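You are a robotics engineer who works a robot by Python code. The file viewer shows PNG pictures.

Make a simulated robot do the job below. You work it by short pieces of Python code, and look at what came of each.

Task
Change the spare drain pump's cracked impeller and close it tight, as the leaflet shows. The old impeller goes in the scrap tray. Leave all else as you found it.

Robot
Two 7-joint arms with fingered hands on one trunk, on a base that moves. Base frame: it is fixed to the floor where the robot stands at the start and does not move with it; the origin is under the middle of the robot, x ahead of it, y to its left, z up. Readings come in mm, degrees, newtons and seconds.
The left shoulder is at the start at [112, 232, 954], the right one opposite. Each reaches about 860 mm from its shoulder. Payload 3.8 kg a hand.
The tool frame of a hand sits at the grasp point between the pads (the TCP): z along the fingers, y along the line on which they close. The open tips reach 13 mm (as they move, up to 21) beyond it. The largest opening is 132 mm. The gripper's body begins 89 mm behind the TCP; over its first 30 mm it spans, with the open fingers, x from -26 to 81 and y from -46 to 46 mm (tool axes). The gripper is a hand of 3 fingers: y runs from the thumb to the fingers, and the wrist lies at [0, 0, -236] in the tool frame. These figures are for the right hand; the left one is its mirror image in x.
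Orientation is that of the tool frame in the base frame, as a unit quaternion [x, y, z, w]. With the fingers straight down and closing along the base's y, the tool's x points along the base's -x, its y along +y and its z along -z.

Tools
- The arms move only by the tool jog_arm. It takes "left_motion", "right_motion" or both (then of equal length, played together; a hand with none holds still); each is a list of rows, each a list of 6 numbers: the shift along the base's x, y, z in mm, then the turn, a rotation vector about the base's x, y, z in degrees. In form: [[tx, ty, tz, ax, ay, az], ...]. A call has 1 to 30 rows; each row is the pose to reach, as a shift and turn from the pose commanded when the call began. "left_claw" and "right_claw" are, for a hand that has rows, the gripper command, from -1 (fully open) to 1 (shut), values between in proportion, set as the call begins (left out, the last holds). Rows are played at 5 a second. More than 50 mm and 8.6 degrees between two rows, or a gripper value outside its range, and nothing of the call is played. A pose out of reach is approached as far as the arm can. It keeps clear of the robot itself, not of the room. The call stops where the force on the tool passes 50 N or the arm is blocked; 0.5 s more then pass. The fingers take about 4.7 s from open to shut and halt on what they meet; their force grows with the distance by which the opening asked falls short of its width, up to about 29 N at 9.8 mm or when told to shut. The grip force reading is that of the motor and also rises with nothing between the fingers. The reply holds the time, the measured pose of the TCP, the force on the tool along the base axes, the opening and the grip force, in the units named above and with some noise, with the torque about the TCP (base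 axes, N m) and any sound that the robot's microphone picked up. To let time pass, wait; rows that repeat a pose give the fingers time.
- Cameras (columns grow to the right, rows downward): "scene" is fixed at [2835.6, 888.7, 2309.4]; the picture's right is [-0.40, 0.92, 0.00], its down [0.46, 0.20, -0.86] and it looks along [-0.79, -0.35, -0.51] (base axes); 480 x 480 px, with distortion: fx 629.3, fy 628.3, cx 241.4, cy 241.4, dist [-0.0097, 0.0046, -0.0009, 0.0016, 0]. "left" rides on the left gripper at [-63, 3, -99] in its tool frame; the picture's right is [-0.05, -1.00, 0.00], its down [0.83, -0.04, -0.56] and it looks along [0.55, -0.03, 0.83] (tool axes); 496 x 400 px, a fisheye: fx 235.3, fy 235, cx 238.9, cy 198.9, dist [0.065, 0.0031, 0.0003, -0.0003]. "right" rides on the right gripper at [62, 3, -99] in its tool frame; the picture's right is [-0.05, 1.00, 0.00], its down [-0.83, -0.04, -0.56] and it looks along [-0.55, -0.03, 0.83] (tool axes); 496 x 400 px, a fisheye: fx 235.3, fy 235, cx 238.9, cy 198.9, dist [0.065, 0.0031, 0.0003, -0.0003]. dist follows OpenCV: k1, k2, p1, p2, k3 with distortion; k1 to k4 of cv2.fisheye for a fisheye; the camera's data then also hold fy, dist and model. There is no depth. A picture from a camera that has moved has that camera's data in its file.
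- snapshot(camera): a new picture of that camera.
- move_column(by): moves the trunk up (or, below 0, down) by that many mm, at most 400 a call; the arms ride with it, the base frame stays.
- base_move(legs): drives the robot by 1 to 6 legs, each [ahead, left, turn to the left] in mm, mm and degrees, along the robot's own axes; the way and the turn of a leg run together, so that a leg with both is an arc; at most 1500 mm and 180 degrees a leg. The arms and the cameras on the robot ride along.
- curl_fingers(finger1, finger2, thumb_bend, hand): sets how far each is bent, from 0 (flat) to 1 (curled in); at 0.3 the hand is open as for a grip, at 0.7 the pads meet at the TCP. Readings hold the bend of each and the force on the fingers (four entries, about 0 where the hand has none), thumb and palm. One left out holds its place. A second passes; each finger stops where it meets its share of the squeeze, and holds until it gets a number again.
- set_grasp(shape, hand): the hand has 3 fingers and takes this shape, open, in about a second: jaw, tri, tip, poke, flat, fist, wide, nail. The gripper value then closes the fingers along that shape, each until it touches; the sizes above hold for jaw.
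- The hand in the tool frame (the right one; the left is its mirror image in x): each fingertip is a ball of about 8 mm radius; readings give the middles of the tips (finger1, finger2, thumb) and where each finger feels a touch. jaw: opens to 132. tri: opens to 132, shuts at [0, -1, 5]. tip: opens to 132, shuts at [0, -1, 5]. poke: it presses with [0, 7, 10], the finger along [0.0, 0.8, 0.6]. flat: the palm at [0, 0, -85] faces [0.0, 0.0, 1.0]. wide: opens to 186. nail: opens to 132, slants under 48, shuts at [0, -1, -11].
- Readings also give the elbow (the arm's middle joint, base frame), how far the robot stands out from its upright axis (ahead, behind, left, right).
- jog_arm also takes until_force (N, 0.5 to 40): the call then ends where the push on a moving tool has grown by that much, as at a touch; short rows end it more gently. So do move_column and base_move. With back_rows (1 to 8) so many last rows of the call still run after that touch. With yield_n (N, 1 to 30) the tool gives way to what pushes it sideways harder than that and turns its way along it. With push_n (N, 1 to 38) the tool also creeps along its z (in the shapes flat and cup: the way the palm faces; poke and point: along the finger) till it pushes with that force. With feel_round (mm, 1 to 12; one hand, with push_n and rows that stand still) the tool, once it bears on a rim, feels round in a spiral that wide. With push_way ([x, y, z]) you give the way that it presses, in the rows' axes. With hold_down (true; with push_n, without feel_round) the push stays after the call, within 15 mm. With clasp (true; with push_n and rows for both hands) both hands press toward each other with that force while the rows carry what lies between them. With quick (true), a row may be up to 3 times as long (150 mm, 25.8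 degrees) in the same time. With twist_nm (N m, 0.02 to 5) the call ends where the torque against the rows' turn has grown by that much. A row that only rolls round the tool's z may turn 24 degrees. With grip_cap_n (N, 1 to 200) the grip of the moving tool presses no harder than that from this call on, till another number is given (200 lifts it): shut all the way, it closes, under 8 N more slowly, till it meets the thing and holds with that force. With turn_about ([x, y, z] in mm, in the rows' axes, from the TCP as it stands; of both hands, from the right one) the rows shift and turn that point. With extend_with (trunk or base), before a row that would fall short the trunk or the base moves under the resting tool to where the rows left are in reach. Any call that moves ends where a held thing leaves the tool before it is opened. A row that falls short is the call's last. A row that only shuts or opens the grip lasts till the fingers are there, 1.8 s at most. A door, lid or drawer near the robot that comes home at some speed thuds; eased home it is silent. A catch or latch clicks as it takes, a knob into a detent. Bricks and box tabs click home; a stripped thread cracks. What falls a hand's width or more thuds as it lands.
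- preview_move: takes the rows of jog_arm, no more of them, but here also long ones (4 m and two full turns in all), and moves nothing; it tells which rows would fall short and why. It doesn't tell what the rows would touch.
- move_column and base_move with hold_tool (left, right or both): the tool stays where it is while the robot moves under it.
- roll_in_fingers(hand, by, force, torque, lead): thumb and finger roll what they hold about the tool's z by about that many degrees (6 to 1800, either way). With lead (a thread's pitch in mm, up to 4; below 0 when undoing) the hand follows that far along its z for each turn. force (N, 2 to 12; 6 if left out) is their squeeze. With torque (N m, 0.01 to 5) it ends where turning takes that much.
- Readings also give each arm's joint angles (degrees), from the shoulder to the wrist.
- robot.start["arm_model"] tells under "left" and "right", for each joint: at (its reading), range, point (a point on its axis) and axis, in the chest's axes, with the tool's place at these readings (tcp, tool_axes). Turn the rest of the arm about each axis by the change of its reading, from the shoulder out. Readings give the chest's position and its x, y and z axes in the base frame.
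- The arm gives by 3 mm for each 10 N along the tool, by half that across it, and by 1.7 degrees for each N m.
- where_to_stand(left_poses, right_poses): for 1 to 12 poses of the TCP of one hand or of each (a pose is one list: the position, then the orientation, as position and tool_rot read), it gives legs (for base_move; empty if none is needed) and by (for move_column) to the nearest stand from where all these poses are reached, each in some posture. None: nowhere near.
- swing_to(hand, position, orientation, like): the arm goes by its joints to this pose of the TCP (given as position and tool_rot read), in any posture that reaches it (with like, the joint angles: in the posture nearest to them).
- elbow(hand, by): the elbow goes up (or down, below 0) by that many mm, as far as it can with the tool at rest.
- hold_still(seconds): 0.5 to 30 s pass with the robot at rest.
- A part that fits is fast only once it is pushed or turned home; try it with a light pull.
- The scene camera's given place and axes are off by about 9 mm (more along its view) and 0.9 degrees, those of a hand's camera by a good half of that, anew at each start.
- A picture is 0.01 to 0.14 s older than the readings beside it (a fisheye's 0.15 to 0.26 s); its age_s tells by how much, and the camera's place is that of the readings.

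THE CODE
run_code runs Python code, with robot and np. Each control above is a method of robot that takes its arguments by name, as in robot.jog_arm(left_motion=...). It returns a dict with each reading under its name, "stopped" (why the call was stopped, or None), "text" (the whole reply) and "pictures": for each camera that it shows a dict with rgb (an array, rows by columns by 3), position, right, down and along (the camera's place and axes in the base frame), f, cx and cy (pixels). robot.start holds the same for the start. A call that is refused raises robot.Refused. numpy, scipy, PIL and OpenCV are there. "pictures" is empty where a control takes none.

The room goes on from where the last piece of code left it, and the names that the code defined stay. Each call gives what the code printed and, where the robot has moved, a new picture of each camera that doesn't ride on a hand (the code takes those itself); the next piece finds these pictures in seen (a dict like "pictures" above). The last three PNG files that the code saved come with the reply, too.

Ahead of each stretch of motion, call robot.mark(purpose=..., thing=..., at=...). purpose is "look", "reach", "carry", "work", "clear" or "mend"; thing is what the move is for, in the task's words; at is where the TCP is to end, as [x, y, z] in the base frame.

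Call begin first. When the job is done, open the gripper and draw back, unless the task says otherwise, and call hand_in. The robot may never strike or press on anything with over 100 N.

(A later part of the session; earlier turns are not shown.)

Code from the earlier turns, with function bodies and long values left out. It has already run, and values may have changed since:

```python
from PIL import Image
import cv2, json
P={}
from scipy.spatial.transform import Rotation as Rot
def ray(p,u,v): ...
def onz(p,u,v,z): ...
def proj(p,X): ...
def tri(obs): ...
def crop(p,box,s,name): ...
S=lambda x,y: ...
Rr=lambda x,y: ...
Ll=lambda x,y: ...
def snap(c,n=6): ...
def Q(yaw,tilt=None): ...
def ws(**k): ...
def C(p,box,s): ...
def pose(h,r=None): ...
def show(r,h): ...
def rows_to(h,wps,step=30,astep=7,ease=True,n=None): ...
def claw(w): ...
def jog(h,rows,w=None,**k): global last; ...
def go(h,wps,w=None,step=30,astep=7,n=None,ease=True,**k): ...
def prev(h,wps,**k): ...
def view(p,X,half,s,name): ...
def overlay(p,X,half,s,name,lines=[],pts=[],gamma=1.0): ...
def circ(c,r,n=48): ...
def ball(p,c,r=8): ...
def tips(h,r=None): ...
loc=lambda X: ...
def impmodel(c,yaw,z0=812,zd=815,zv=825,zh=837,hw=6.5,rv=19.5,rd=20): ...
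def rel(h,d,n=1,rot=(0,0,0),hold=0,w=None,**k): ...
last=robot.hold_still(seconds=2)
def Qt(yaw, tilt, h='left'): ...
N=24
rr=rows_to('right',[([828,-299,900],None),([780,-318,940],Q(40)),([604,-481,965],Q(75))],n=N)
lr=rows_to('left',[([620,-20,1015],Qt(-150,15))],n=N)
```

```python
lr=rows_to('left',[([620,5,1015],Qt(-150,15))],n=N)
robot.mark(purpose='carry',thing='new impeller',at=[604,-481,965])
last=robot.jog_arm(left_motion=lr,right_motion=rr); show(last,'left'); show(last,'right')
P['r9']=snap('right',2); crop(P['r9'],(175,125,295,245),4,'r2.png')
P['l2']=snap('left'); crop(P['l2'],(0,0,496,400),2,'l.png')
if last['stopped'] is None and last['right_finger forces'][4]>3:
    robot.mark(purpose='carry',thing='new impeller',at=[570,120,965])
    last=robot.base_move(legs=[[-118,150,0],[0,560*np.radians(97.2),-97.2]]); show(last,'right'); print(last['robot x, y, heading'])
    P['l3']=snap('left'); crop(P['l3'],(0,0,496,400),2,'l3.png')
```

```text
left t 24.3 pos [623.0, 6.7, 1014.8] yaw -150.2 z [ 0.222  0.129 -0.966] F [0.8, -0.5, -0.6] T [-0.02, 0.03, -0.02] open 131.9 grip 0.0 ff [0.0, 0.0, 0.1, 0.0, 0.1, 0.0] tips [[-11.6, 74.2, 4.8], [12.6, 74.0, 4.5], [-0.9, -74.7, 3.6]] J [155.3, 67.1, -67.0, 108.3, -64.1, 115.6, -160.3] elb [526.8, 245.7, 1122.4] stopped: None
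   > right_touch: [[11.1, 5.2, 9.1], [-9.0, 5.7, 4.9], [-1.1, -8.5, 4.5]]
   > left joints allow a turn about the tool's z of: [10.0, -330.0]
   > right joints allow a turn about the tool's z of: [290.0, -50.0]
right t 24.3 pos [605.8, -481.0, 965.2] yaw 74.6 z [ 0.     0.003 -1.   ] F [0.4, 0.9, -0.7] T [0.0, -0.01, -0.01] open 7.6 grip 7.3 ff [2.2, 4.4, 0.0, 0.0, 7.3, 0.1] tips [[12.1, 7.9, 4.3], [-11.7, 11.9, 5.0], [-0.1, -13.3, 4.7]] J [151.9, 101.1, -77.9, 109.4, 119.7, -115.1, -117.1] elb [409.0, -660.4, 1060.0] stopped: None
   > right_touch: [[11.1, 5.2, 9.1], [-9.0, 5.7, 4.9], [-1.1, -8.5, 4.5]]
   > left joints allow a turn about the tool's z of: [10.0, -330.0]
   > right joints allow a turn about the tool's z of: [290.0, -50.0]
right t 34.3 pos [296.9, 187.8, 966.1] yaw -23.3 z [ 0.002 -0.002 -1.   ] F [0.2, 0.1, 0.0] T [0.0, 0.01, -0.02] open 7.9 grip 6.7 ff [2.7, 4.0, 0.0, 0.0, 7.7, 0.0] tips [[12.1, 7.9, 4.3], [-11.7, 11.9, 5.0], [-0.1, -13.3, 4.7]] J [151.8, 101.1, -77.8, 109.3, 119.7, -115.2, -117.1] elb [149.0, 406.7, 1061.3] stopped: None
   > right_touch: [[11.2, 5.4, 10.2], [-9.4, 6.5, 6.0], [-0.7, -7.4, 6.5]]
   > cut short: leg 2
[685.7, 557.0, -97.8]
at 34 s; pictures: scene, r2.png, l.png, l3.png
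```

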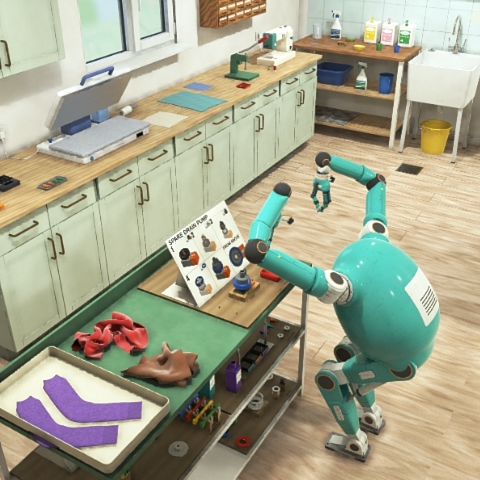

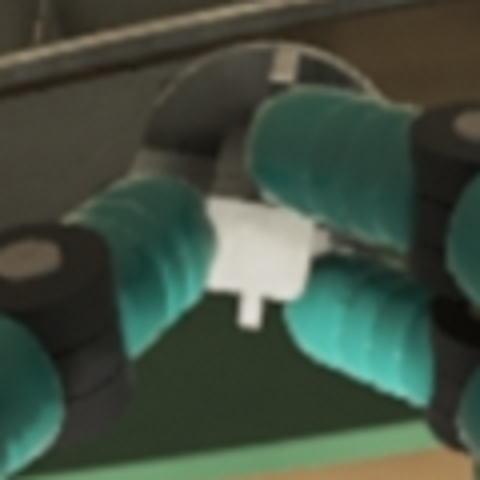

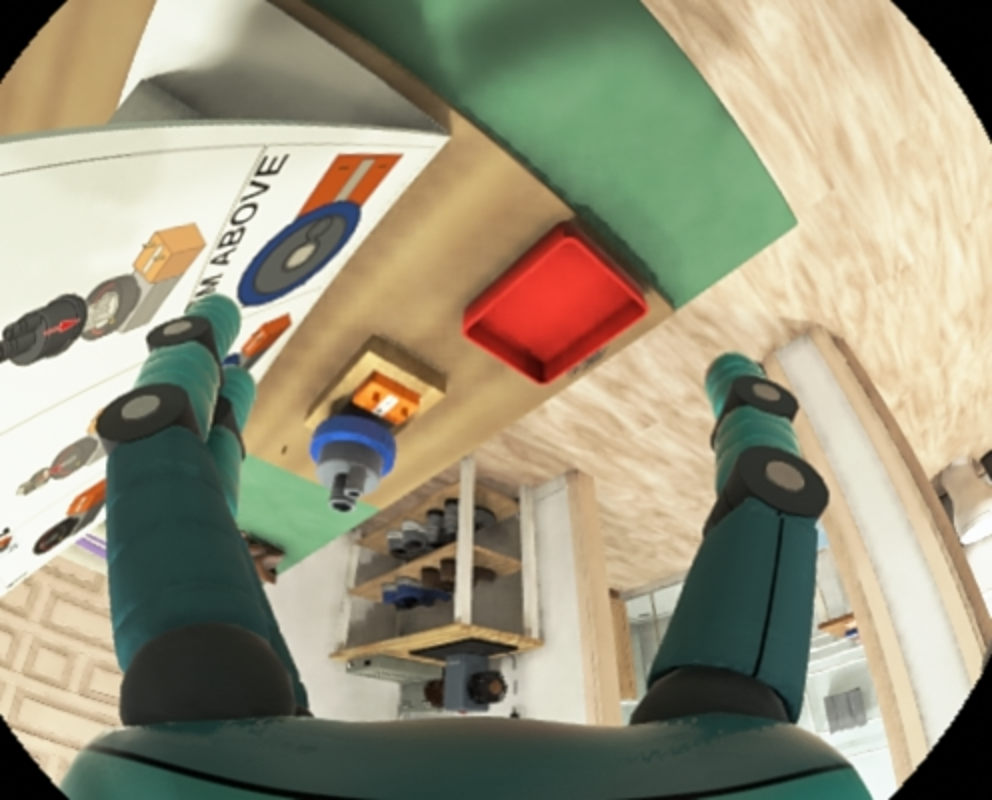

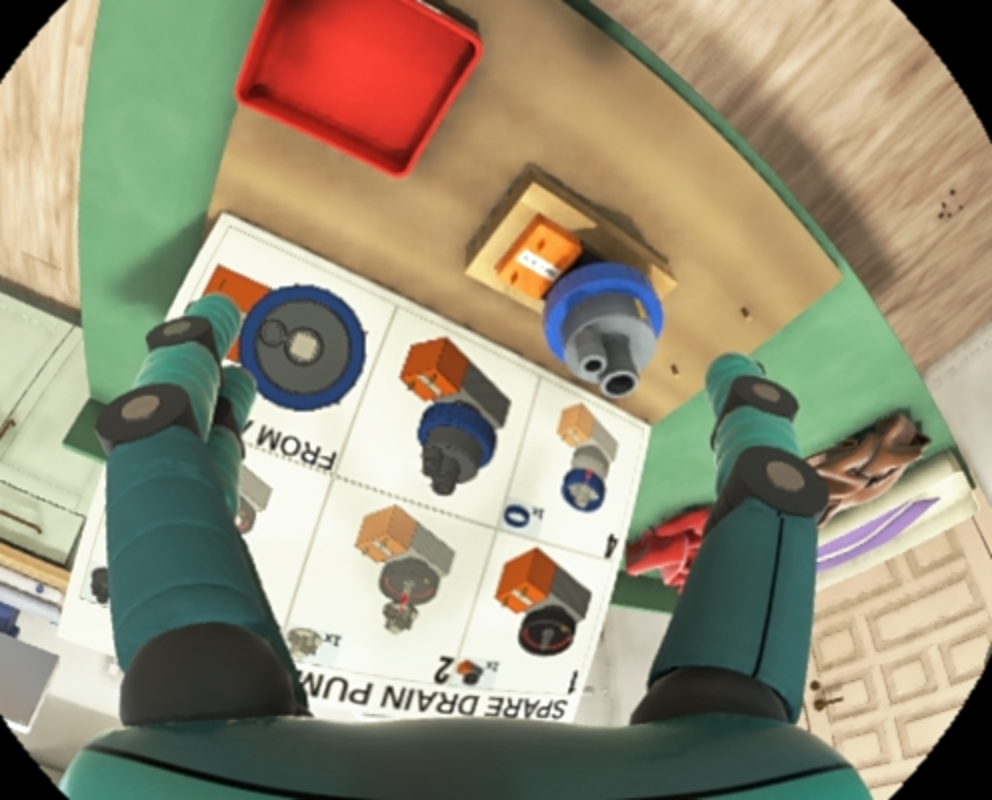

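```python
print(last['text'])
f2=C(P['l2'],(0,0),2); f3=C(P['l3'],(0,0),2)
print('leaf BN',tri([f2(449,135),f3(222,213)]))
print('tray',tri([f2(541,385),f3(483,40)]),tri([f2(463,325),f3(403,178)]),tri([f2(566,222),f3(235,95)]))
print('block',tri([f2(445,395),f3(530,180)]),tri([f2(369,350),f3(468,275)]))
print('spout',tri([f2(341,505),f3(620,382)]))
print('board FL',tri([f2(379,508),f3(843,275)]),'dot',tri([f2(285,450),f3(675,370)]))
print('leaf BF',onz(*f3(650,425),812))
```

```text
clock: 34.3
left_position: [777.4, 103.0, 1015.0]
left_tool_rot: [0.823, -0.553, 0.107, 0.071]
left_contact_force: [0.1, -0.2, 0.1]
left_wrist_torque: [-0.02, 0.0, -0.01]
left_opening: 131.9
left_finger_force: 0.1
left_shape: jaw
left_bend: [0.3, 0.3, 0.3]
left_finger forces: [0.1, 0.0, 0.0, 0.1, 0.0, 0.1]
left_fingertips: [[-11.6, 74.2, 4.8], [12.6, 74.0, 4.5], [-0.9, -74.7, 3.6]]
left_joint angles: [155.3, 67.1, -67.1, 108.3, -64.1, 115.6, -160.1]
left_elbow: [1028.7, 164.5, 1124.1]
right_position: [296.9, 187.8, 966.1]
right_tool_rot: [0.202, 0.979, -0.001, 0.001]
right_contact_force: [0.2, 0.1, 0.0]
right_wrist_torque: [0.0, 0.01, -0.02]
right_opening: 7.9
right_finger_force: 6.7
right_shape: tip
right_bend: [0.7, 0.68, 0.67]
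right_finger forces: [2.7, 4.0, 0.0, 0.0, 7.7, 0.0]
right_fingertips: [[12.1, 7.9, 4.3], [-11.7, 11.9, 5.0], [-0.1, -13.3, 4.7]]
right_touch: [[11.2, 5.4, 10.2], [-9.4, 6.5, 6.0], [-0.7, -7.4, 6.5]]
right_joint angles: [151.8, 101.1, -77.8, 109.3, 119.7, -115.2, -117.1]
right_elbow: [149.0, 406.7, 1061.3]
trunk travel left (down, up): [-236.0, 245.0]
robot x, y, heading: [685.7, 557.0, -97.8]
stands out: [495.0, 300.0, 455.0, 587.0]
chest position: [683.0, 488.0, 942.2]
chest axes: [[-0.1097, -0.8006, -0.5891], [0.9907, -0.1358, 0.0001], [-0.0801, -0.5836, 0.8081]]
cut short: leg 2
leaf BN (array([633.8, -11.7, 813.2]), [1.1, 1.1])
tray (array([755.9, 151.6, 834.3]), [4.0, 4.0]) (array([743.8,  65. , 829.9]), [0.2, 0.2]) (array([636.7,  77.1, 826. ]), [1.9, 1.9])
block (array([813.1,  93. , 831.2]), [2.9, 2.9]) (array([806.8,  16.9, 827.9]), [0.1, 0.1])
spout (array([891.3,  43.8, 917.1]), [1.9, 1.9])
board FL (array([1097.1,  149.1,  795.8]), [4.2, 4.2]) dot (array([1016.1,   -2.2,  810.1]), [1.3, 1.3])
leaf BF [1044.16207614  -71.06798769  812.        ]
at 34 s; pictures: none, as the robot has not moved
```

```python
print('edge',[onz(*f3(*q),802).round() for q in [(600,15),(740,148),(860,272)]])
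LA=np.array([1046,-71,812.]); LB=np.array([633.8,-11.7,813.]); lu=(LB-LA)/np.linalg.norm(LB-LA); ln=np.array([-lu[1],lu[0],0]); lv=0.5*ln+np.array([0,0,.866])
def rect(p,O,a,b,W,H,s,name=None):
    gx,gy=np.meshgrid(np.arange(int(W*s))/s,np.arange(int(H*s))/s)
    X=O+gx[...,None]*a+gy[...,None]*b
    uv=proj(p,X.reshape(-1,3)).reshape(gx.shape+(2,)).astype(np.float32)
    im=cv2.remap(p['rgb'],uv[...,0],uv[...,1],cv2.INTER_CUBIC)
    if name: Image.fromarray(im).save(name)
    return im
rect(P['l3'],LA+305*lv,lu,-lv,420,305,3,'a.png'); rect(P['l2'],LA+305*lv,lu,-lv,420,305,3,'b.png')
view(P['l3'],[891,44,870],70,7,'c.png')
```

```text
edge [array([804., 194., 802.]), array([926., 175., 802.]), array([1097.,  164.,  802.])]
at 34 s; pictures: a.png, b.png, c.png
```

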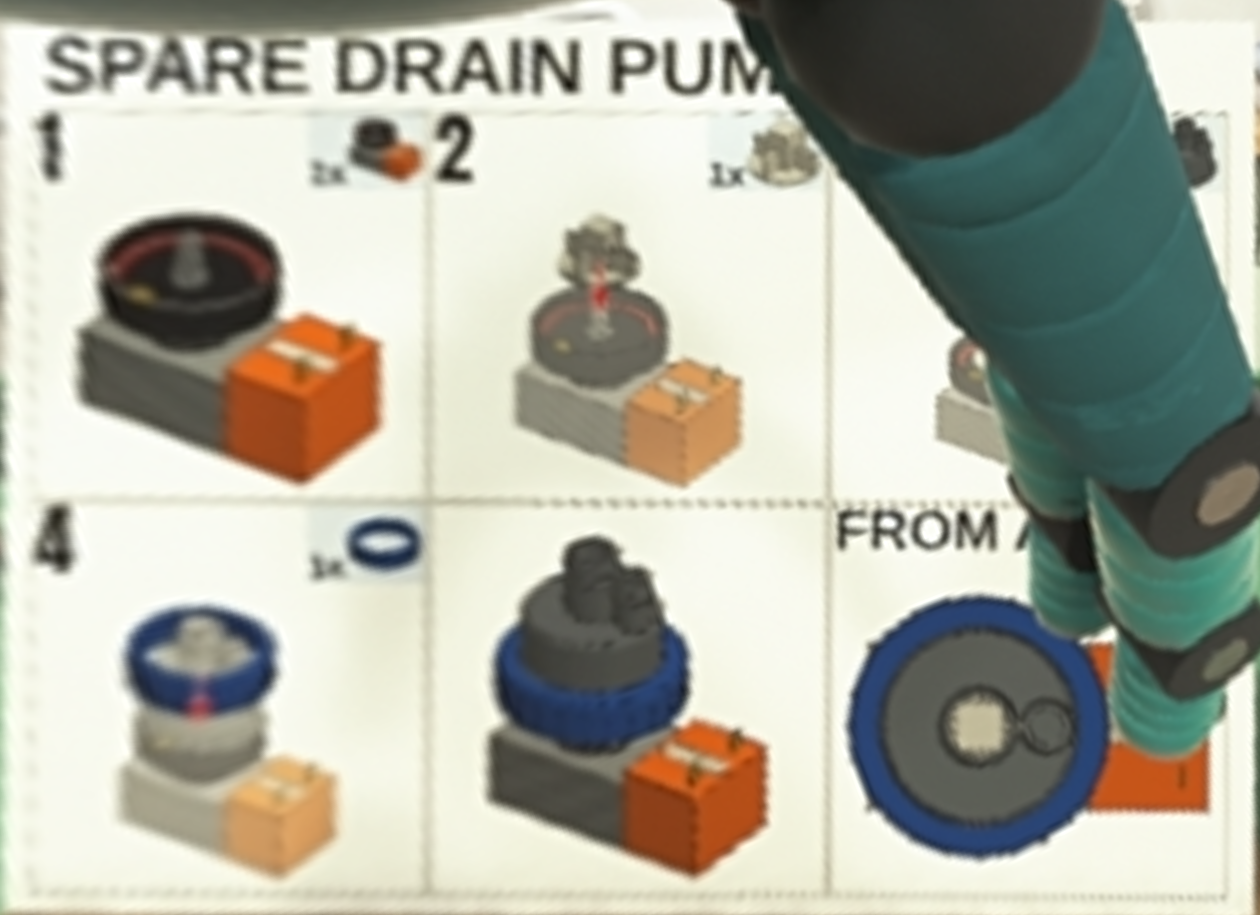

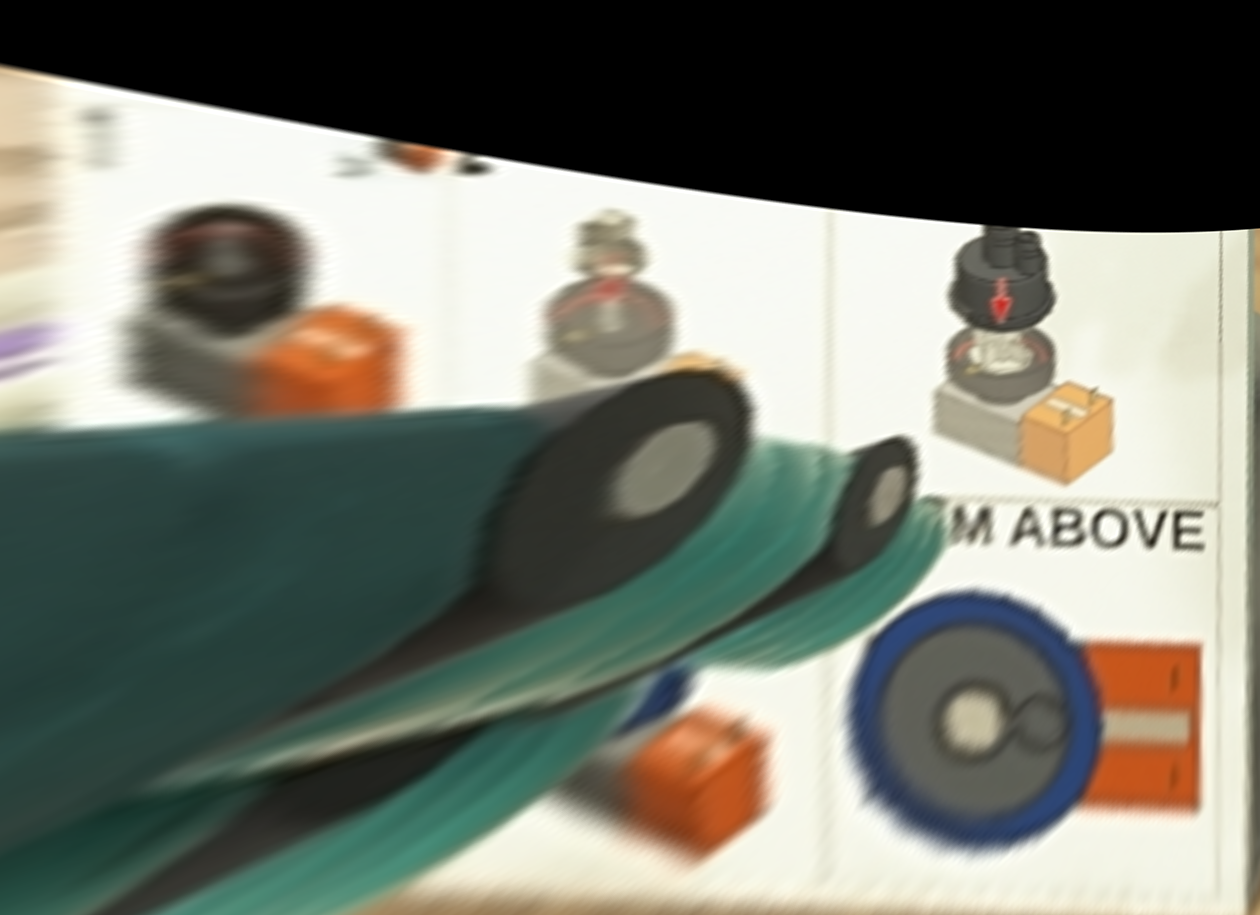

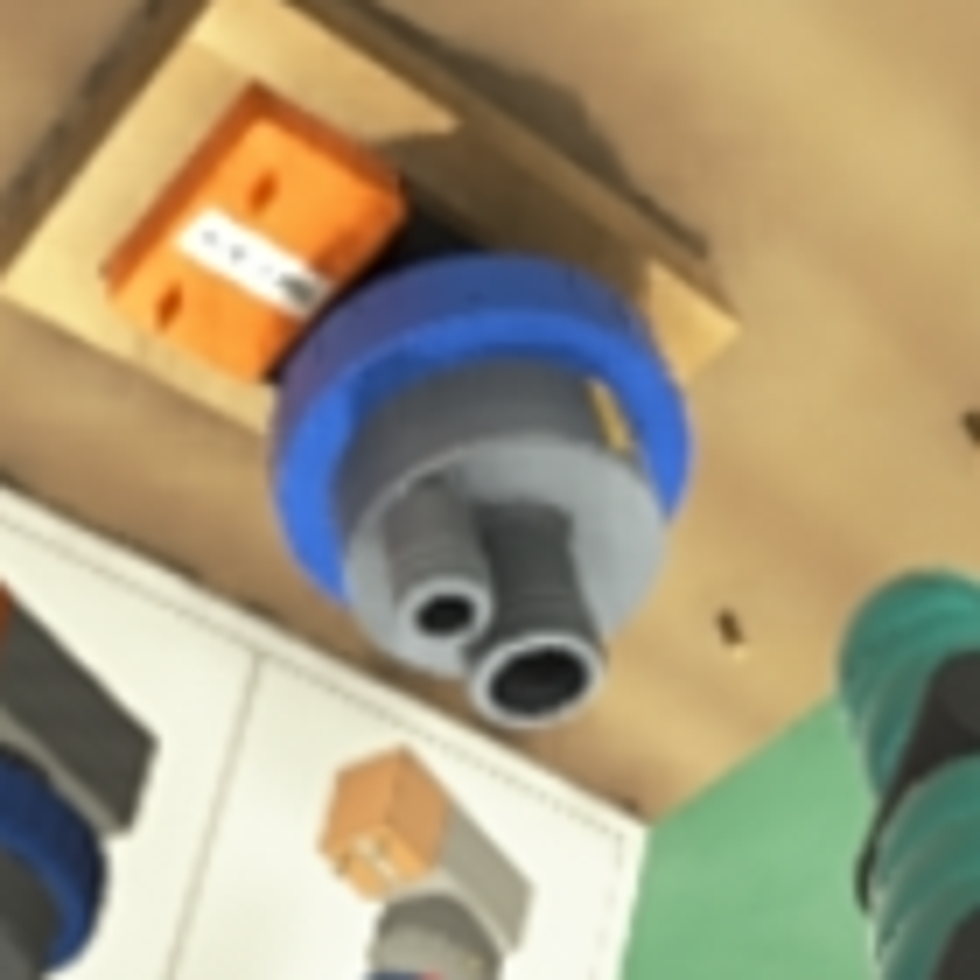

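```python
robot.mark(purpose='reach',thing='blue ring of the pump',at=[891,44,868])
last=robot.base_move(legs=[[0,255,0]]); show(last,'left'); show(last,'right'); print(last['robot x, y, heading'])
P['l4']=snap('left'); crop(P['l4'],(0,0,496,400),2,'l.png')
P['r10']=snap('right'); crop(P['r10'],(0,0,496,400),2,'r.png')
c4=view(P['l4'],[891,44,865],70,7,'c.png')
```

```text
left t 37.0 pos [1029.5, 66.5, 1014.4] yaw 112.0 z [ 0.094 -0.236 -0.967] F [-0.1, 1.1, -0.2] T [0.01, -0.01, -0.01] open 131.9 grip 0.0 ff [0.0, 0.0, 0.1, 0.0, 0.0, 0.1] tips [[-11.6, 74.2, 4.8], [12.6, 74.0, 4.5], [-0.9, -74.7, 3.6]] J [155.3, 67.1, -67.1, 108.3, -64.1, 115.6, -160.1] elb [1282.2, 127.8, 1124.4] stopped: None
   > right_touch: [[12.6, 6.0, 10.1], [-8.8, 6.1, 6.1], [-0.6, -7.9, 6.0]]
right t 37.0 pos [550.2, 155.0, 966.3] yaw -23.5 z [ 0.002 -0.    -1.   ] F [-0.2, 0.5, 0.4] T [0.01, 0.01, 0.01] open 7.9 grip 7.0 ff [2.6, 4.0, 0.1, 0.0, 7.8, 0.2] tips [[12.1, 7.9, 4.3], [-11.7, 11.9, 5.0], [-0.1, -13.3, 4.7]] J [151.8, 101.0, -77.8, 109.3, 119.7, -115.2, -117.1] elb [399.9, 373.3, 1060.4] stopped: None
   > right_touch: [[12.6, 6.0, 10.1], [-8.8, 6.1, 6.1], [-0.6, -7.9, 6.0]]
[942.9, 519.8, -98.4]
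at 37 s; pictures: scene, l.png, r.png, c.png
```

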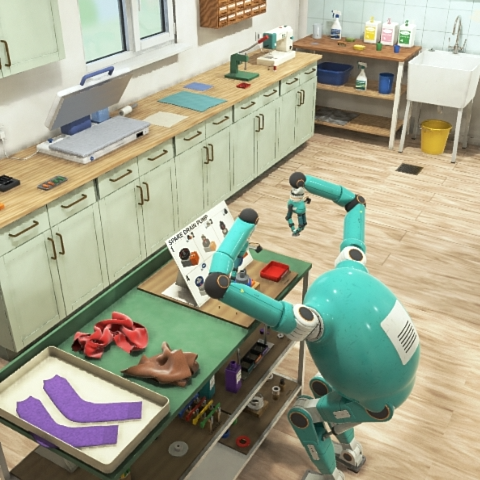

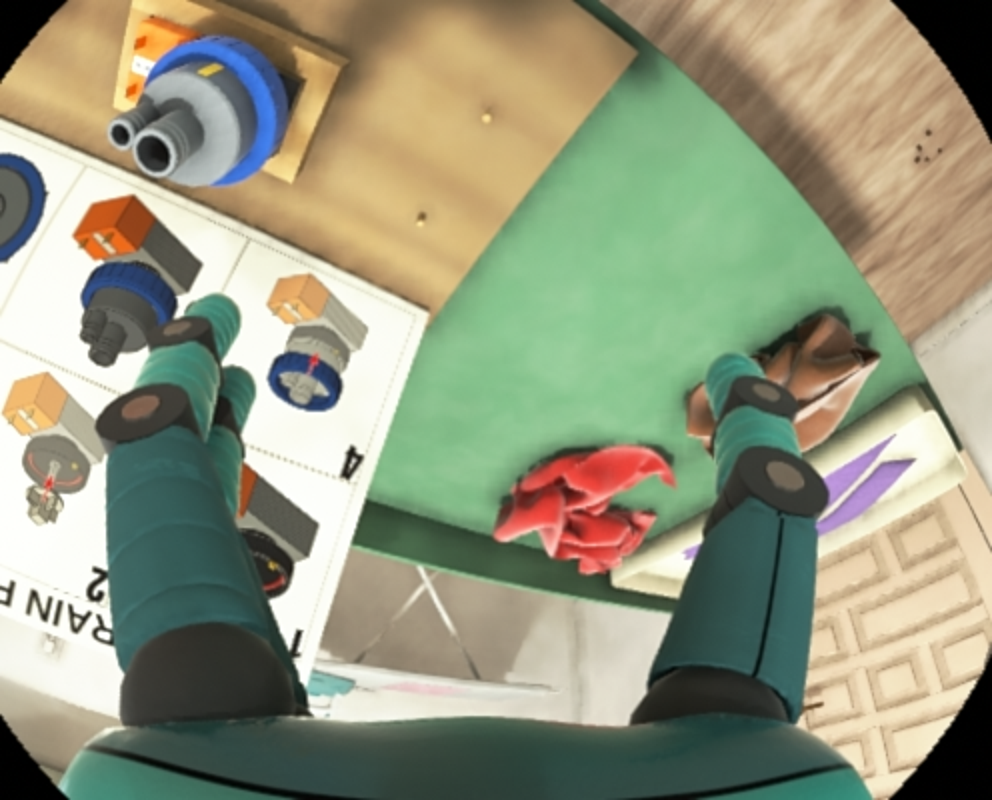

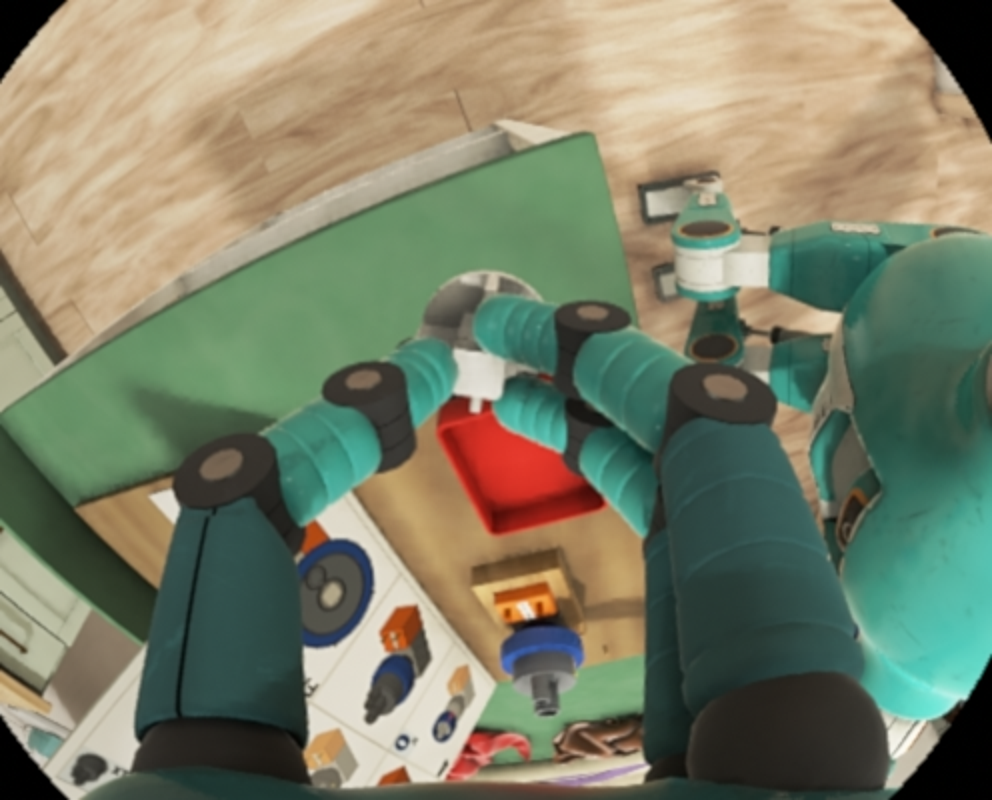

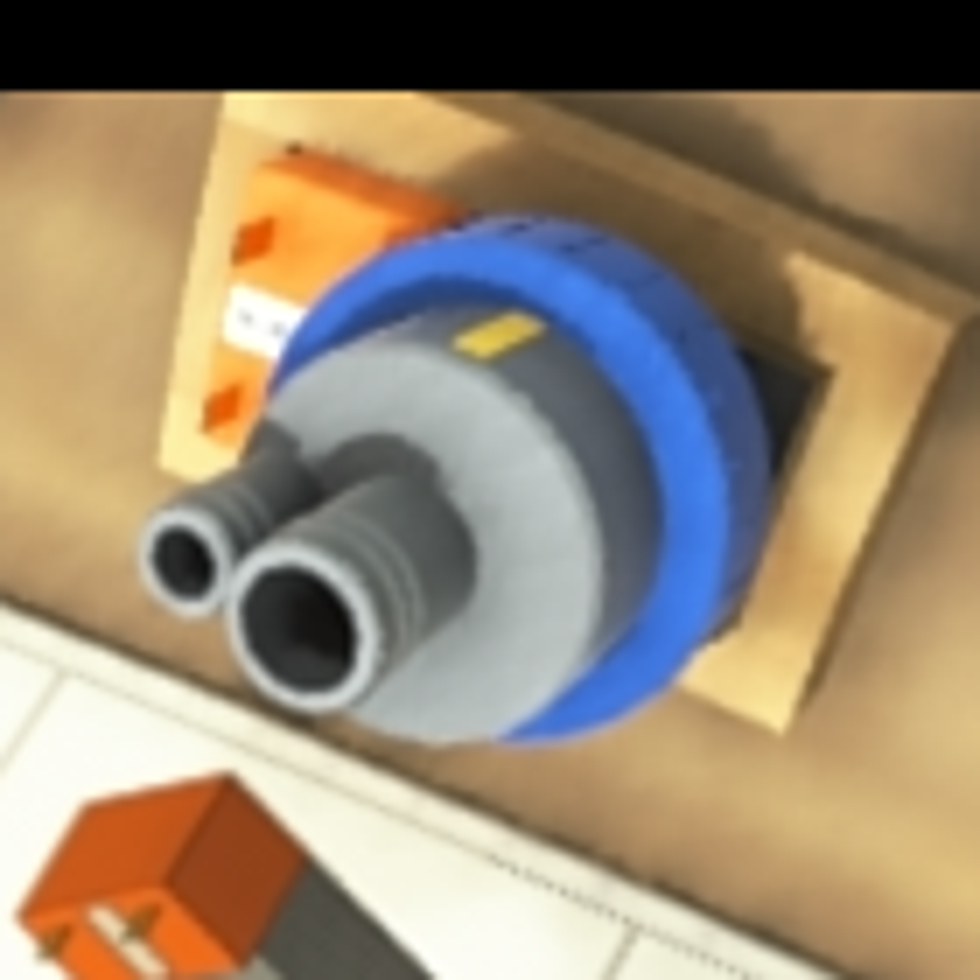

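```python
from scipy.optimize import least_squares
c3=view(P['l3'],[891,44,870],70,7,'c.png')
print('inlet top',tri([c3(537,676),c4(303,630)]),'outlet top',tri([c3(444,613),c4(185,559)]))
print('mark',tri([c3(622,450),c4(473,347)]),tri([c3(594,381),c4(525,320)]))
print('block',tri([c3(740,325),c4(955,322)]),tri([c3(2,290),c4(160,465)]))
def fitc(obs,x0,fix=None):
    def res(x):
        return [np.linalg.norm(onz(p,u,v,x[2])[:2]-x[:2])-x[3] for p,u,v in obs]+([] if fix is None else [10*(x[i]-v) for i,v in fix.items()])
    s=least_squares(res,x0); return s.x.round(1),np.round(np.sqrt(np.mean(s.fun**2)),2)
print('ring top',fitc([c3(*q) for q in [(277,490),(300,415),(380,340),(500,310),(620,340),(690,440),(672,520),(300,565)]]+[c4(*q) for q in [(300,320),(400,250),(490,235),(600,270),(690,380),(728,520),(700,630),(620,715),(540,742)]],[891,44,875,36]))
print('housing top',fitc([c3(*q) for q in [(345,570),(380,490),(450,447),(530,435),(620,465),(665,545),(640,620),(380,650)]]+[c4(*q) for q in [(290,380),(380,342),(480,365),(560,440),(604,570),(580,670),(500,735),(420,742)]],[891,44,890,28]))
print('inlet',fitc([c3(*q) for q in [(470,680),(537,627),(604,668),(535,727)]]+[c4(*q) for q in [(225,620),(298,545),(380,635),(312,713)]],[891,44,915,10]))
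print('ring bottom',fitc([c3(*q) for q in [(300,345),(390,275),(490,253),(580,275),(640,325)]]+[c4(*q) for q in [(540,213),(640,245),(720,330),(770,470),(760,570)]],[891,44,855,36],fix={3:36}))
f4=C(P['l4'],(0,0),2)
print('pins',tri([f3(676,374),f4(420,222)]),tri([f3(747,319),f4(486,118)]),'board',tri([f3(843,275),f4(637,52)]))
```

```text
inlet top (array([890.5,  43.3, 915.7]), [0.4, 0.4]) outlet top (array([870.7,  46.2, 912.3]), [0.0, 0.0])
mark (array([894.4,  71.9, 886.3]), [0.2, 0.2]) (array([893.1,  71.9, 868.8]), [0.3, 0.3])
block (array([941.6,  76.9, 824.1]), [0.2, 0.2]) (array([805.7,  16.1, 825.2]), [0.3, 0.3])
ring top (array([890.2,  43.6, 867.7,  37.9]), np.float64(0.44))
housing top (array([890.4,  43.2, 889.1,  28.5]), np.float64(0.64))
inlet (array([890.3,  43.3, 916. ,  11.3]), np.float64(0.45))
ring bottom (array([890.9,  44. , 846.8,  36. ]), np.float64(0.8))
pins (array([1017. ,   -3.1,  812.2]), [0.0, 0.0]) (array([1026.5,   76.9,  814.6]), [0.7, 0.7]) board (array([1087.2,  151.4,  799.4]), [0.4, 0.4])
at 37 s; pictures: c.png
```

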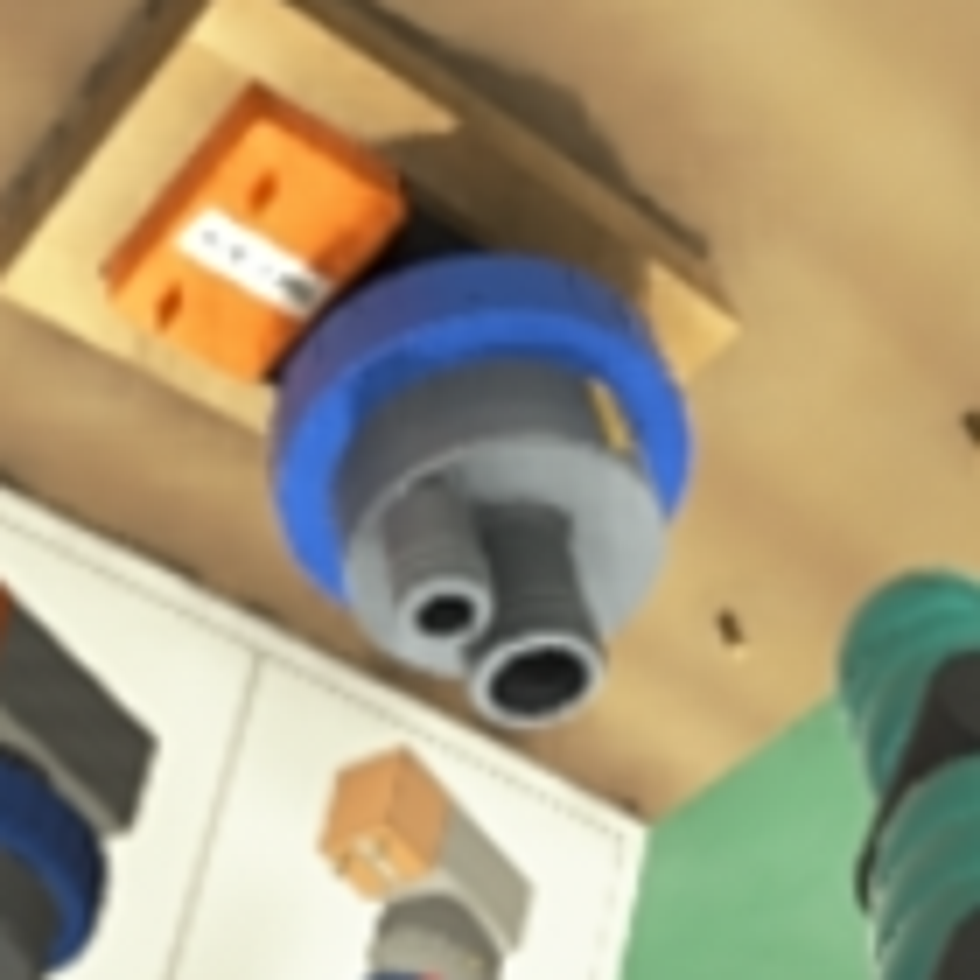

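```python
def toolcam(h,p0,r0):
    pos,R=pose(h,r0); q=dict(p0)
    q['position']=np.array([-62.5 if h=='left' else 62.5,3,-99.])
    for k in ('right','down','along'): q[k]=R.inv().apply(p0[k])
    return q
TC={'left':toolcam('left',P['left'],robot.start),'right':toolcam('right',P['right'],robot.start)}
for h in TC: print([TC[h][k].round(4) for k in ('right','down','along')])
def T(h,p,cam=None):
    q=dict((cam or TC)[h]); q['rgb']=p['rgb']; return q
def tipsheet(h,p,tp,cam=None):
    q=T(h,p,cam); ims=[]
    for t,r in zip(tp,(8,8,8)):
        t=np.array(t,float); overlay(q,t,28,7,'tmp.jpg',lines=[ball(q,t,r)],gamma=.7); ims.append(np.array(Image.open('tmp.jpg')))
    return np.hstack(ims)
Image.fromarray(np.vstack([tipsheet('left',P['l2'],[[-12,74,5],[12,74,5],[0,-75,4]]),tipsheet('left',P['left'],[[-12,74,5],[12,74,5],[0,-75,4]]),tipsheet('right',P['r1'],[[12,74,5],[-12,74,5],[0,-75,4]])])).save('a.png')
```

```text
[array([-5.510e-02, -9.984e-01,  1.000e-04]), array([ 0.8299, -0.0459, -0.556 ]), array([ 0.5552, -0.0305,  0.8311])]
[array([-0.055 ,  0.9985, -0.0028]), array([-0.8301, -0.0473, -0.5556]), array([-0.5549, -0.0281,  0.8315])]
at 37 s; pictures: a.png
```

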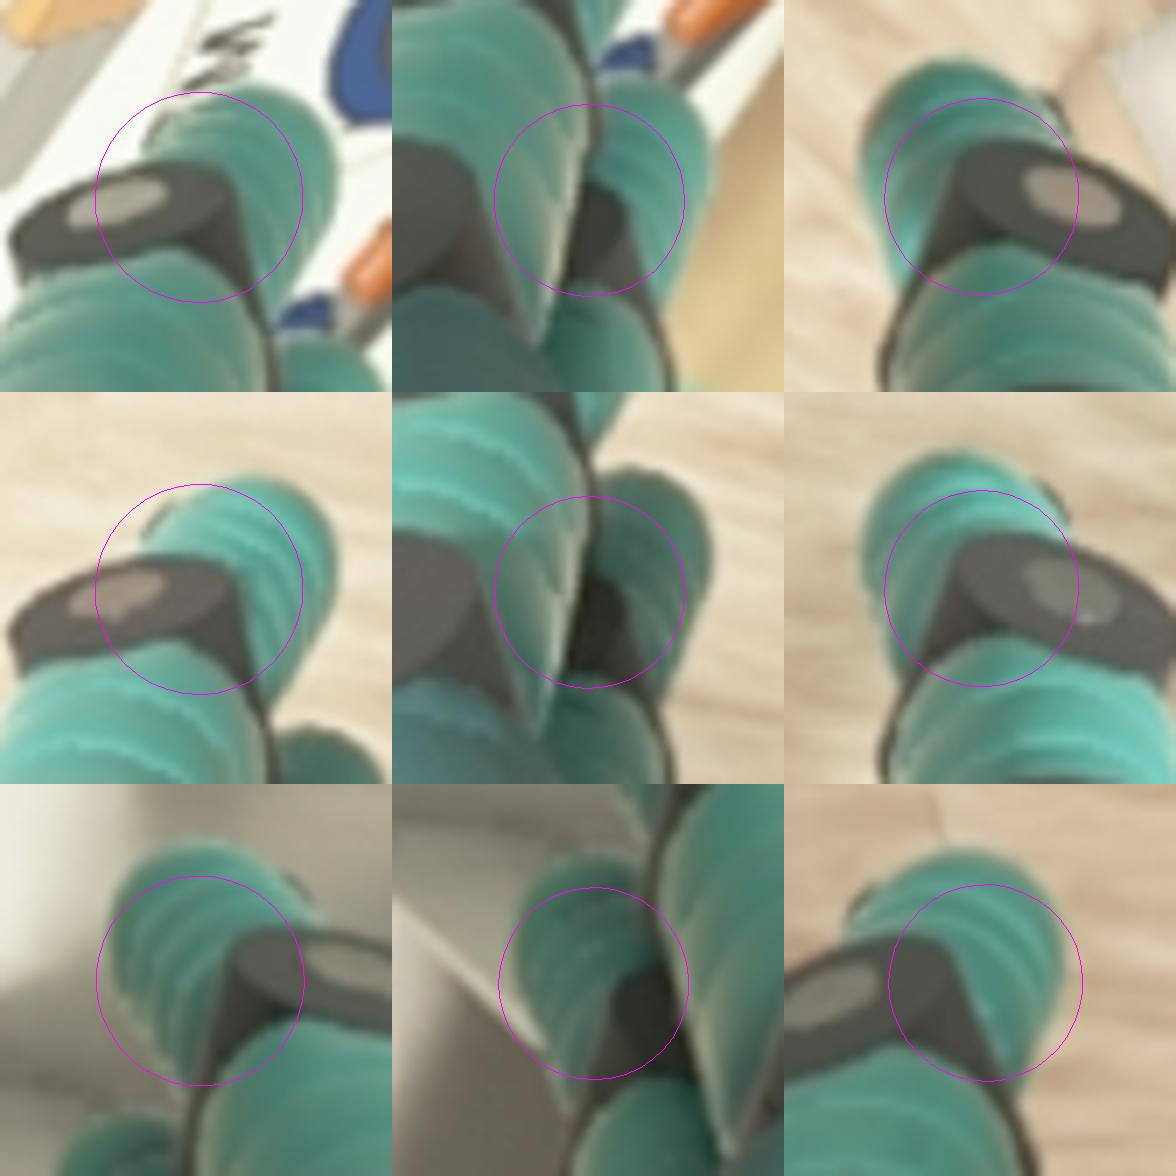

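```python
print('terminals',tri([c3(255,205),c4(238,250)]),tri([c3(160,325),c4(207,420)]),'coil',tri([c3(258,118),c4(260,168)]))
robot.mark(purpose='reach',thing='blue ring of the pump',at=[889.5,45.5,867])
go('left',[([940,50,975],Qt(130,5)),([889.5,45.5,935],Q(140))],w=106,step=24)
P['l5']=snap('left'); crop(P['l5'],(0,0,496,400),2,'l.png')
c5=view(P['l5'],[890,44,885],90,6,'c.png'); R5=last
```

```text
terminals (array([832.5,  63.9, 845.8]), [0.0, 0.0]) (array([829.2,  35.3, 846.5]), [0.3, 0.3]) coil (array([828.1,  74.3, 835.3]), [0.1, 0.1])
left t 39.0 pos [889.2, 46.8, 934.2] yaw 139.8 z [ 0.005  0.002 -1.   ] F [-0.2, 0.0, 0.4] T [0.06, -0.02, 0.04] open 105.0 grip 0.2 ff [0.0, 0.0, 0.0, 0.0, 0.0, 0.0] tips [[-12.6, 61.0, 5.9], [12.2, 60.5, 5.6], [0.1, -62.0, 4.4]] J [148.3, 47.4, -74.2, 90.7, -64.3, 102.4, -132.5] elb [1175.5, 84.3, 1095.0] stopped: None
   > right_touch: [[11.8, 6.1, 9.8], [-9.2, 6.1, 6.0], [-0.9, -8.5, 6.3]]
   > left joints allow a turn about the tool's z of: [40.0, -310.0]
at 39 s; pictures: scene, l.png, c.png
```

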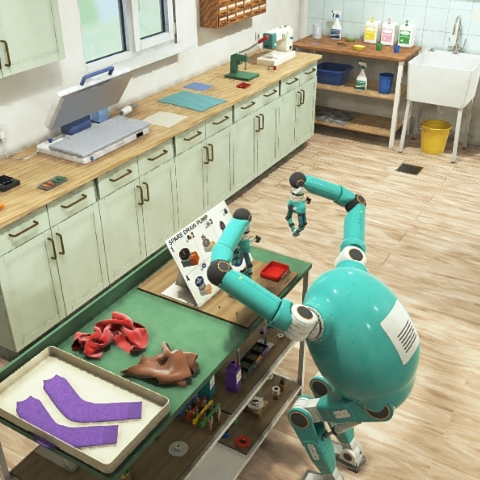

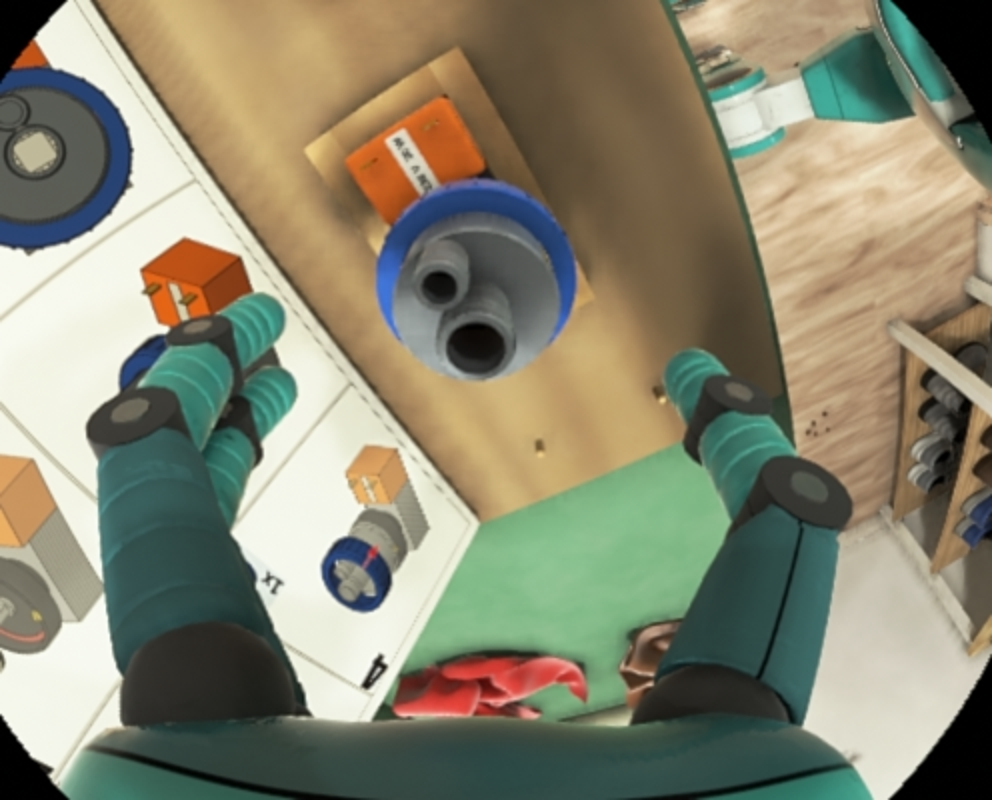

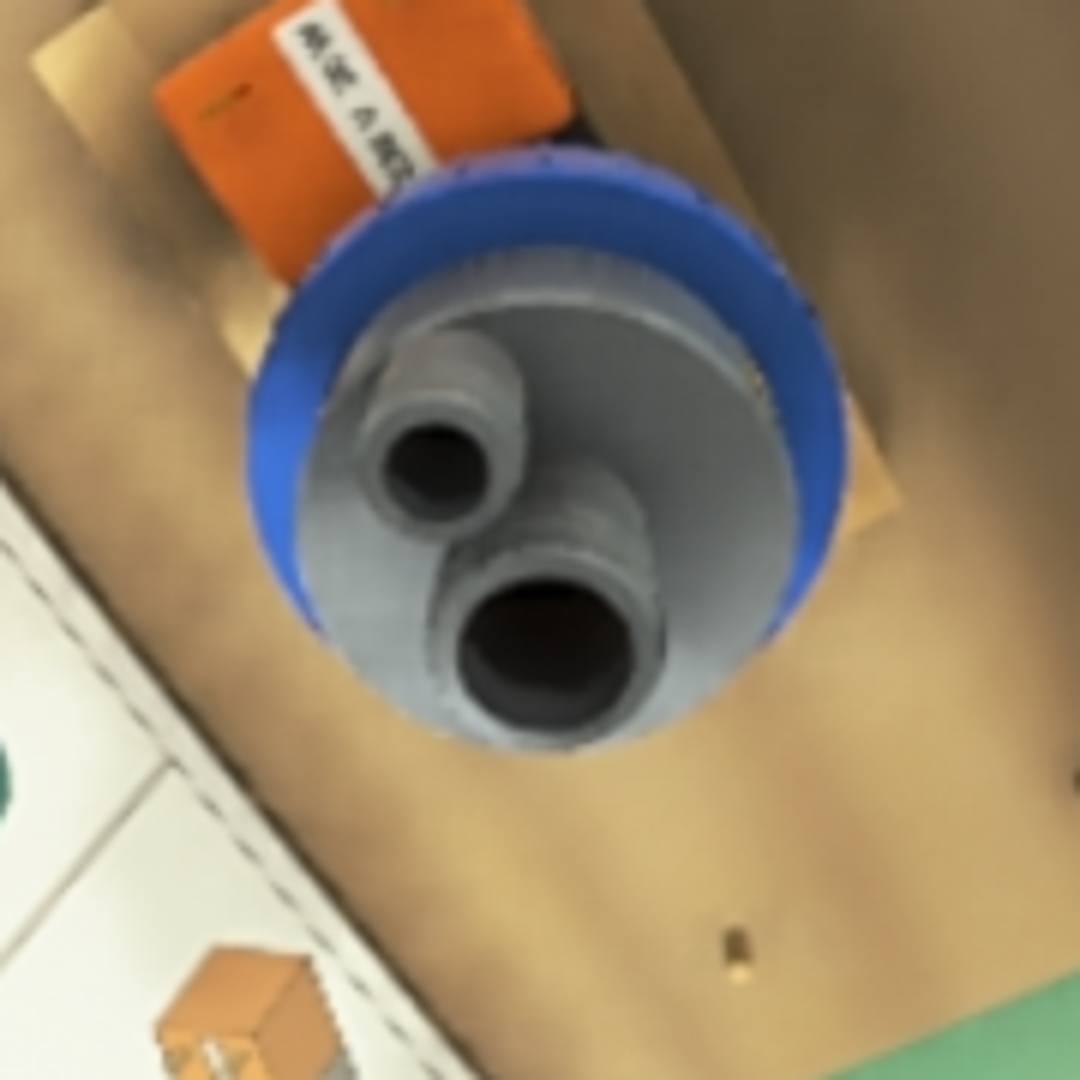

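```python
f5=C(P['l5'],(0,0),2)
def corr(p,x,n=None):
    q=dict(p); M=np.stack([p['right'],p['down'],p['along']],1)
    pos=p['position']+M@x[:3]; M=M@Rot.from_rotvec(x[3:6],degrees=True).as_matrix()
    if n is not None: pos=pos+n[:3]; M=Rot.from_rotvec(n[3:],degrees=True).as_matrix()@M
    q['position']=pos; q['right'],q['down'],q['along']=M.T; return q
OBS={'inlet':[c3(537,676),c4(303,630),c5(547,656),f2(341,505)],
 'outlet':[c3(444,613),c4(185,559),c5(436,472)],
 'blockFL':[c3(740,325),c4(955,322),c5(902,505)],
 'blockBR':[c3(2,290),c4(160,465),c5(31,62),f2(369,350)],
 'pin1':[f3(676,374),f4(420,222),c5(740,973)],
 'leafBF':[f3(650,425),f4(430,312),f5(481,521)]}
FT=[]
q=T('left',P['l2'])
for t,du,dv in zip([[-12,74,5],[12,74,5],[0,-75,4]],(5.1,3.9,-3.3),(3,0,-1)): FT.append((np.array(t,float),proj(q,t)[0]+[du,dv]))
def bundle(OBS,FT,h):
    views=[]
    for o in OBS.values():
        for p,u,v in o:
            if not any(p is w for w in views): views.append(p)
    X0=np.concatenate([tri(o)[0] for o in OBS.values()]); nv=len(views)
    def res(x):
        cs=[corr(p,x[:6],x[6+6*i:12+6*i]) for i,p in enumerate(views)]; X=x[6+6*nv:].reshape(-1,3); r=[]
        for Xi,o in zip(X,OBS.values()):
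            for p,u,v in o:
                i=[k for k,w in enumerate(views) if w is p][0]; r+=list((proj(cs[i],Xi)[0]-[u,v])/.6)
        tc=corr(TC[h],x[:6])
        for t,uv in FT: r+=list((proj(tc,t)[0]-uv)/[1.2,2.5])
        r+=list(x[:6]/[2.5,2.5,4,.35,.35,.35]); r+=list(x[6:6+6*nv]/np.tile([1,1,1,.15,.15,.2],nv))
        return np.array(r)
    s=least_squares(res,np.r_[np.zeros(6+6*nv),X0],loss='soft_l1'); sd=np.sqrt(np.diag(np.linalg.inv(s.jac.T@s.jac)))
    print('cam',s.x[:6].round(2),'+-',sd[:6].round(2),'rms',np.sqrt(np.mean(s.fun**2)).round(2))
    for k,X,d in zip(OBS,s.x[6+6*nv:].reshape(-1,3),sd[6+6*nv:].reshape(-1,3)): print(k,X.round(1),d.round(1))
    print('view noise',s.x[6:6+6*nv].reshape(-1,6).round(1).tolist())
    return s.x[:6]
XL=bundle(OBS,FT,'left')
q=corr(P['l5'],XL); cc=lambda c,q:(lambda x,y:(q,)+c(x,y)[1:]); k5=cc(c5,q)
for z in (868,872): print('ring',fitc([k5(*a) for a in [(247,450),(275,350),(400,205),(545,165),(700,212),(810,330),(848,450),(810,595),(280,580)]],[890,44,z,38],fix={2:z}))
TC2={'left':corr(TC['left'],XL)}
Image.fromarray(tipsheet('left',P['l5'],[[-12,60.6,5],[12,60.6,5],[0,-61.6,4]],TC2)).save('a.png')
```

```text
cam [-0.91  0.49 -3.94  0.01  0.22  0.02] +- [0.99 1.06 0.86 0.25 0.29 0.25] rms 0.46
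inlet [889.3  45.6 919.4] [1.2 1.  1.6]
outlet [869.5  48.1 915.6] [1.2 1.  1.6]
blockFL [940.4  79.3 828. ] [1.4 1.2 2.2]
blockBR [804.3  17.9 828.5] [1.4 1.2 2.1]
pin1 [1.0155e+03 2.0000e-01 8.1720e+02] [1.7 1.8 2.8]
leafBF [1049.9  -72.4  810. ] [2.2 2.6 3.4]
view noise [[-0.3, -0.4, 0.5, -0.0, 0.0, 0.0], [-0.2, -0.1, 0.0, -0.0, 0.1, -0.0], [1.8, -0.1, -0.0, -0.0, -0.1, -0.1], [-0.4, 0.6, -0.4, 0.0, 0.1, 0.2]]
ring (array([888.3,  45.5, 868. ,  38.5]), np.float64(0.46))
ring (array([887.1,  46.4, 872. ,  37.6]), np.float64(0.45))
at 39 s; pictures: a.png
```

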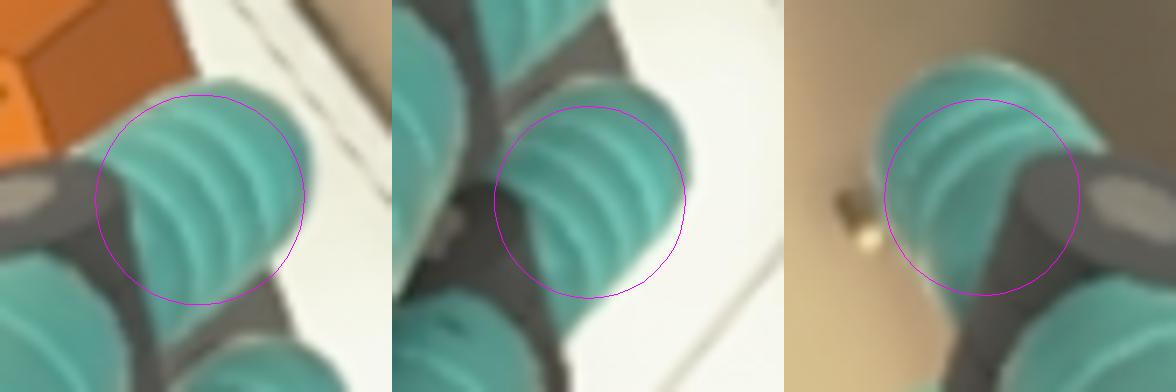

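```python
kt=cc(c5,T('left',P['l5'],TC2))
rt=fitc([kt(*a) for a in [(247,450),(275,350),(400,205),(545,165),(700,212),(810,330),(848,450),(810,595),(280,580)]],[0,0,65,38],fix={2:63.8}); print(rt, onz(*kt(547,656),15.5))
Rl=pose('left')[1]; d=Rl.apply([rt[0][0]*.7,rt[0][1]-0.5,0]); print(d)
rel('left',d+[0,0,-68],n=6,until_force=6)
P['l6']=snap('left'); R6=last
c6=overlay(T('left',P['l6'],TC2),[0,0,-10],120,4,'c.png',lines=[circ([0,0.5,-4.5],38),circ([0,0.5,15],38),circ([0,0.5,-26],28.5),circ([0,0.5,-53],11.3)])
P['r11']=snap('right'); view(P['r11'],[890,45,870],50,9,'r.png')
```

```text
(array([-2.5,  0.7, 63.8, 37.5]), np.float64(0.44)) [-2.3617171   0.75330966 15.5       ]
[-1.46503332  0.97782944 -0.00519106]
left t 42.1 pos [888.3, 47.4, 867.7] yaw 139.8 z [ 0.004 -0.001 -1.   ] F [-0.4, 0.4, -0.2] T [0.0, -0.01, 0.0] open 105.0 grip 0.0 ff [0.0, 0.0, 0.0, 0.0, 0.1, 0.1] tips [[-12.6, 61.0, 5.9], [12.2, 60.5, 5.6], [0.1, -62.0, 4.4]] J [143.2, 48.5, -78.0, 98.2, -68.5, 94.7, -130.0] elb [1182.1, 74.6, 1072.6] stopped: None
   > right_touch: [[11.4, 6.1, 9.9], [-8.8, 6.3, 5.8], [-0.6, -8.2, 5.7]]
   > left joints allow a turn about the tool's z of: [40.0, -310.0]
at 42 s; pictures: scene, c.png, r.png
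```

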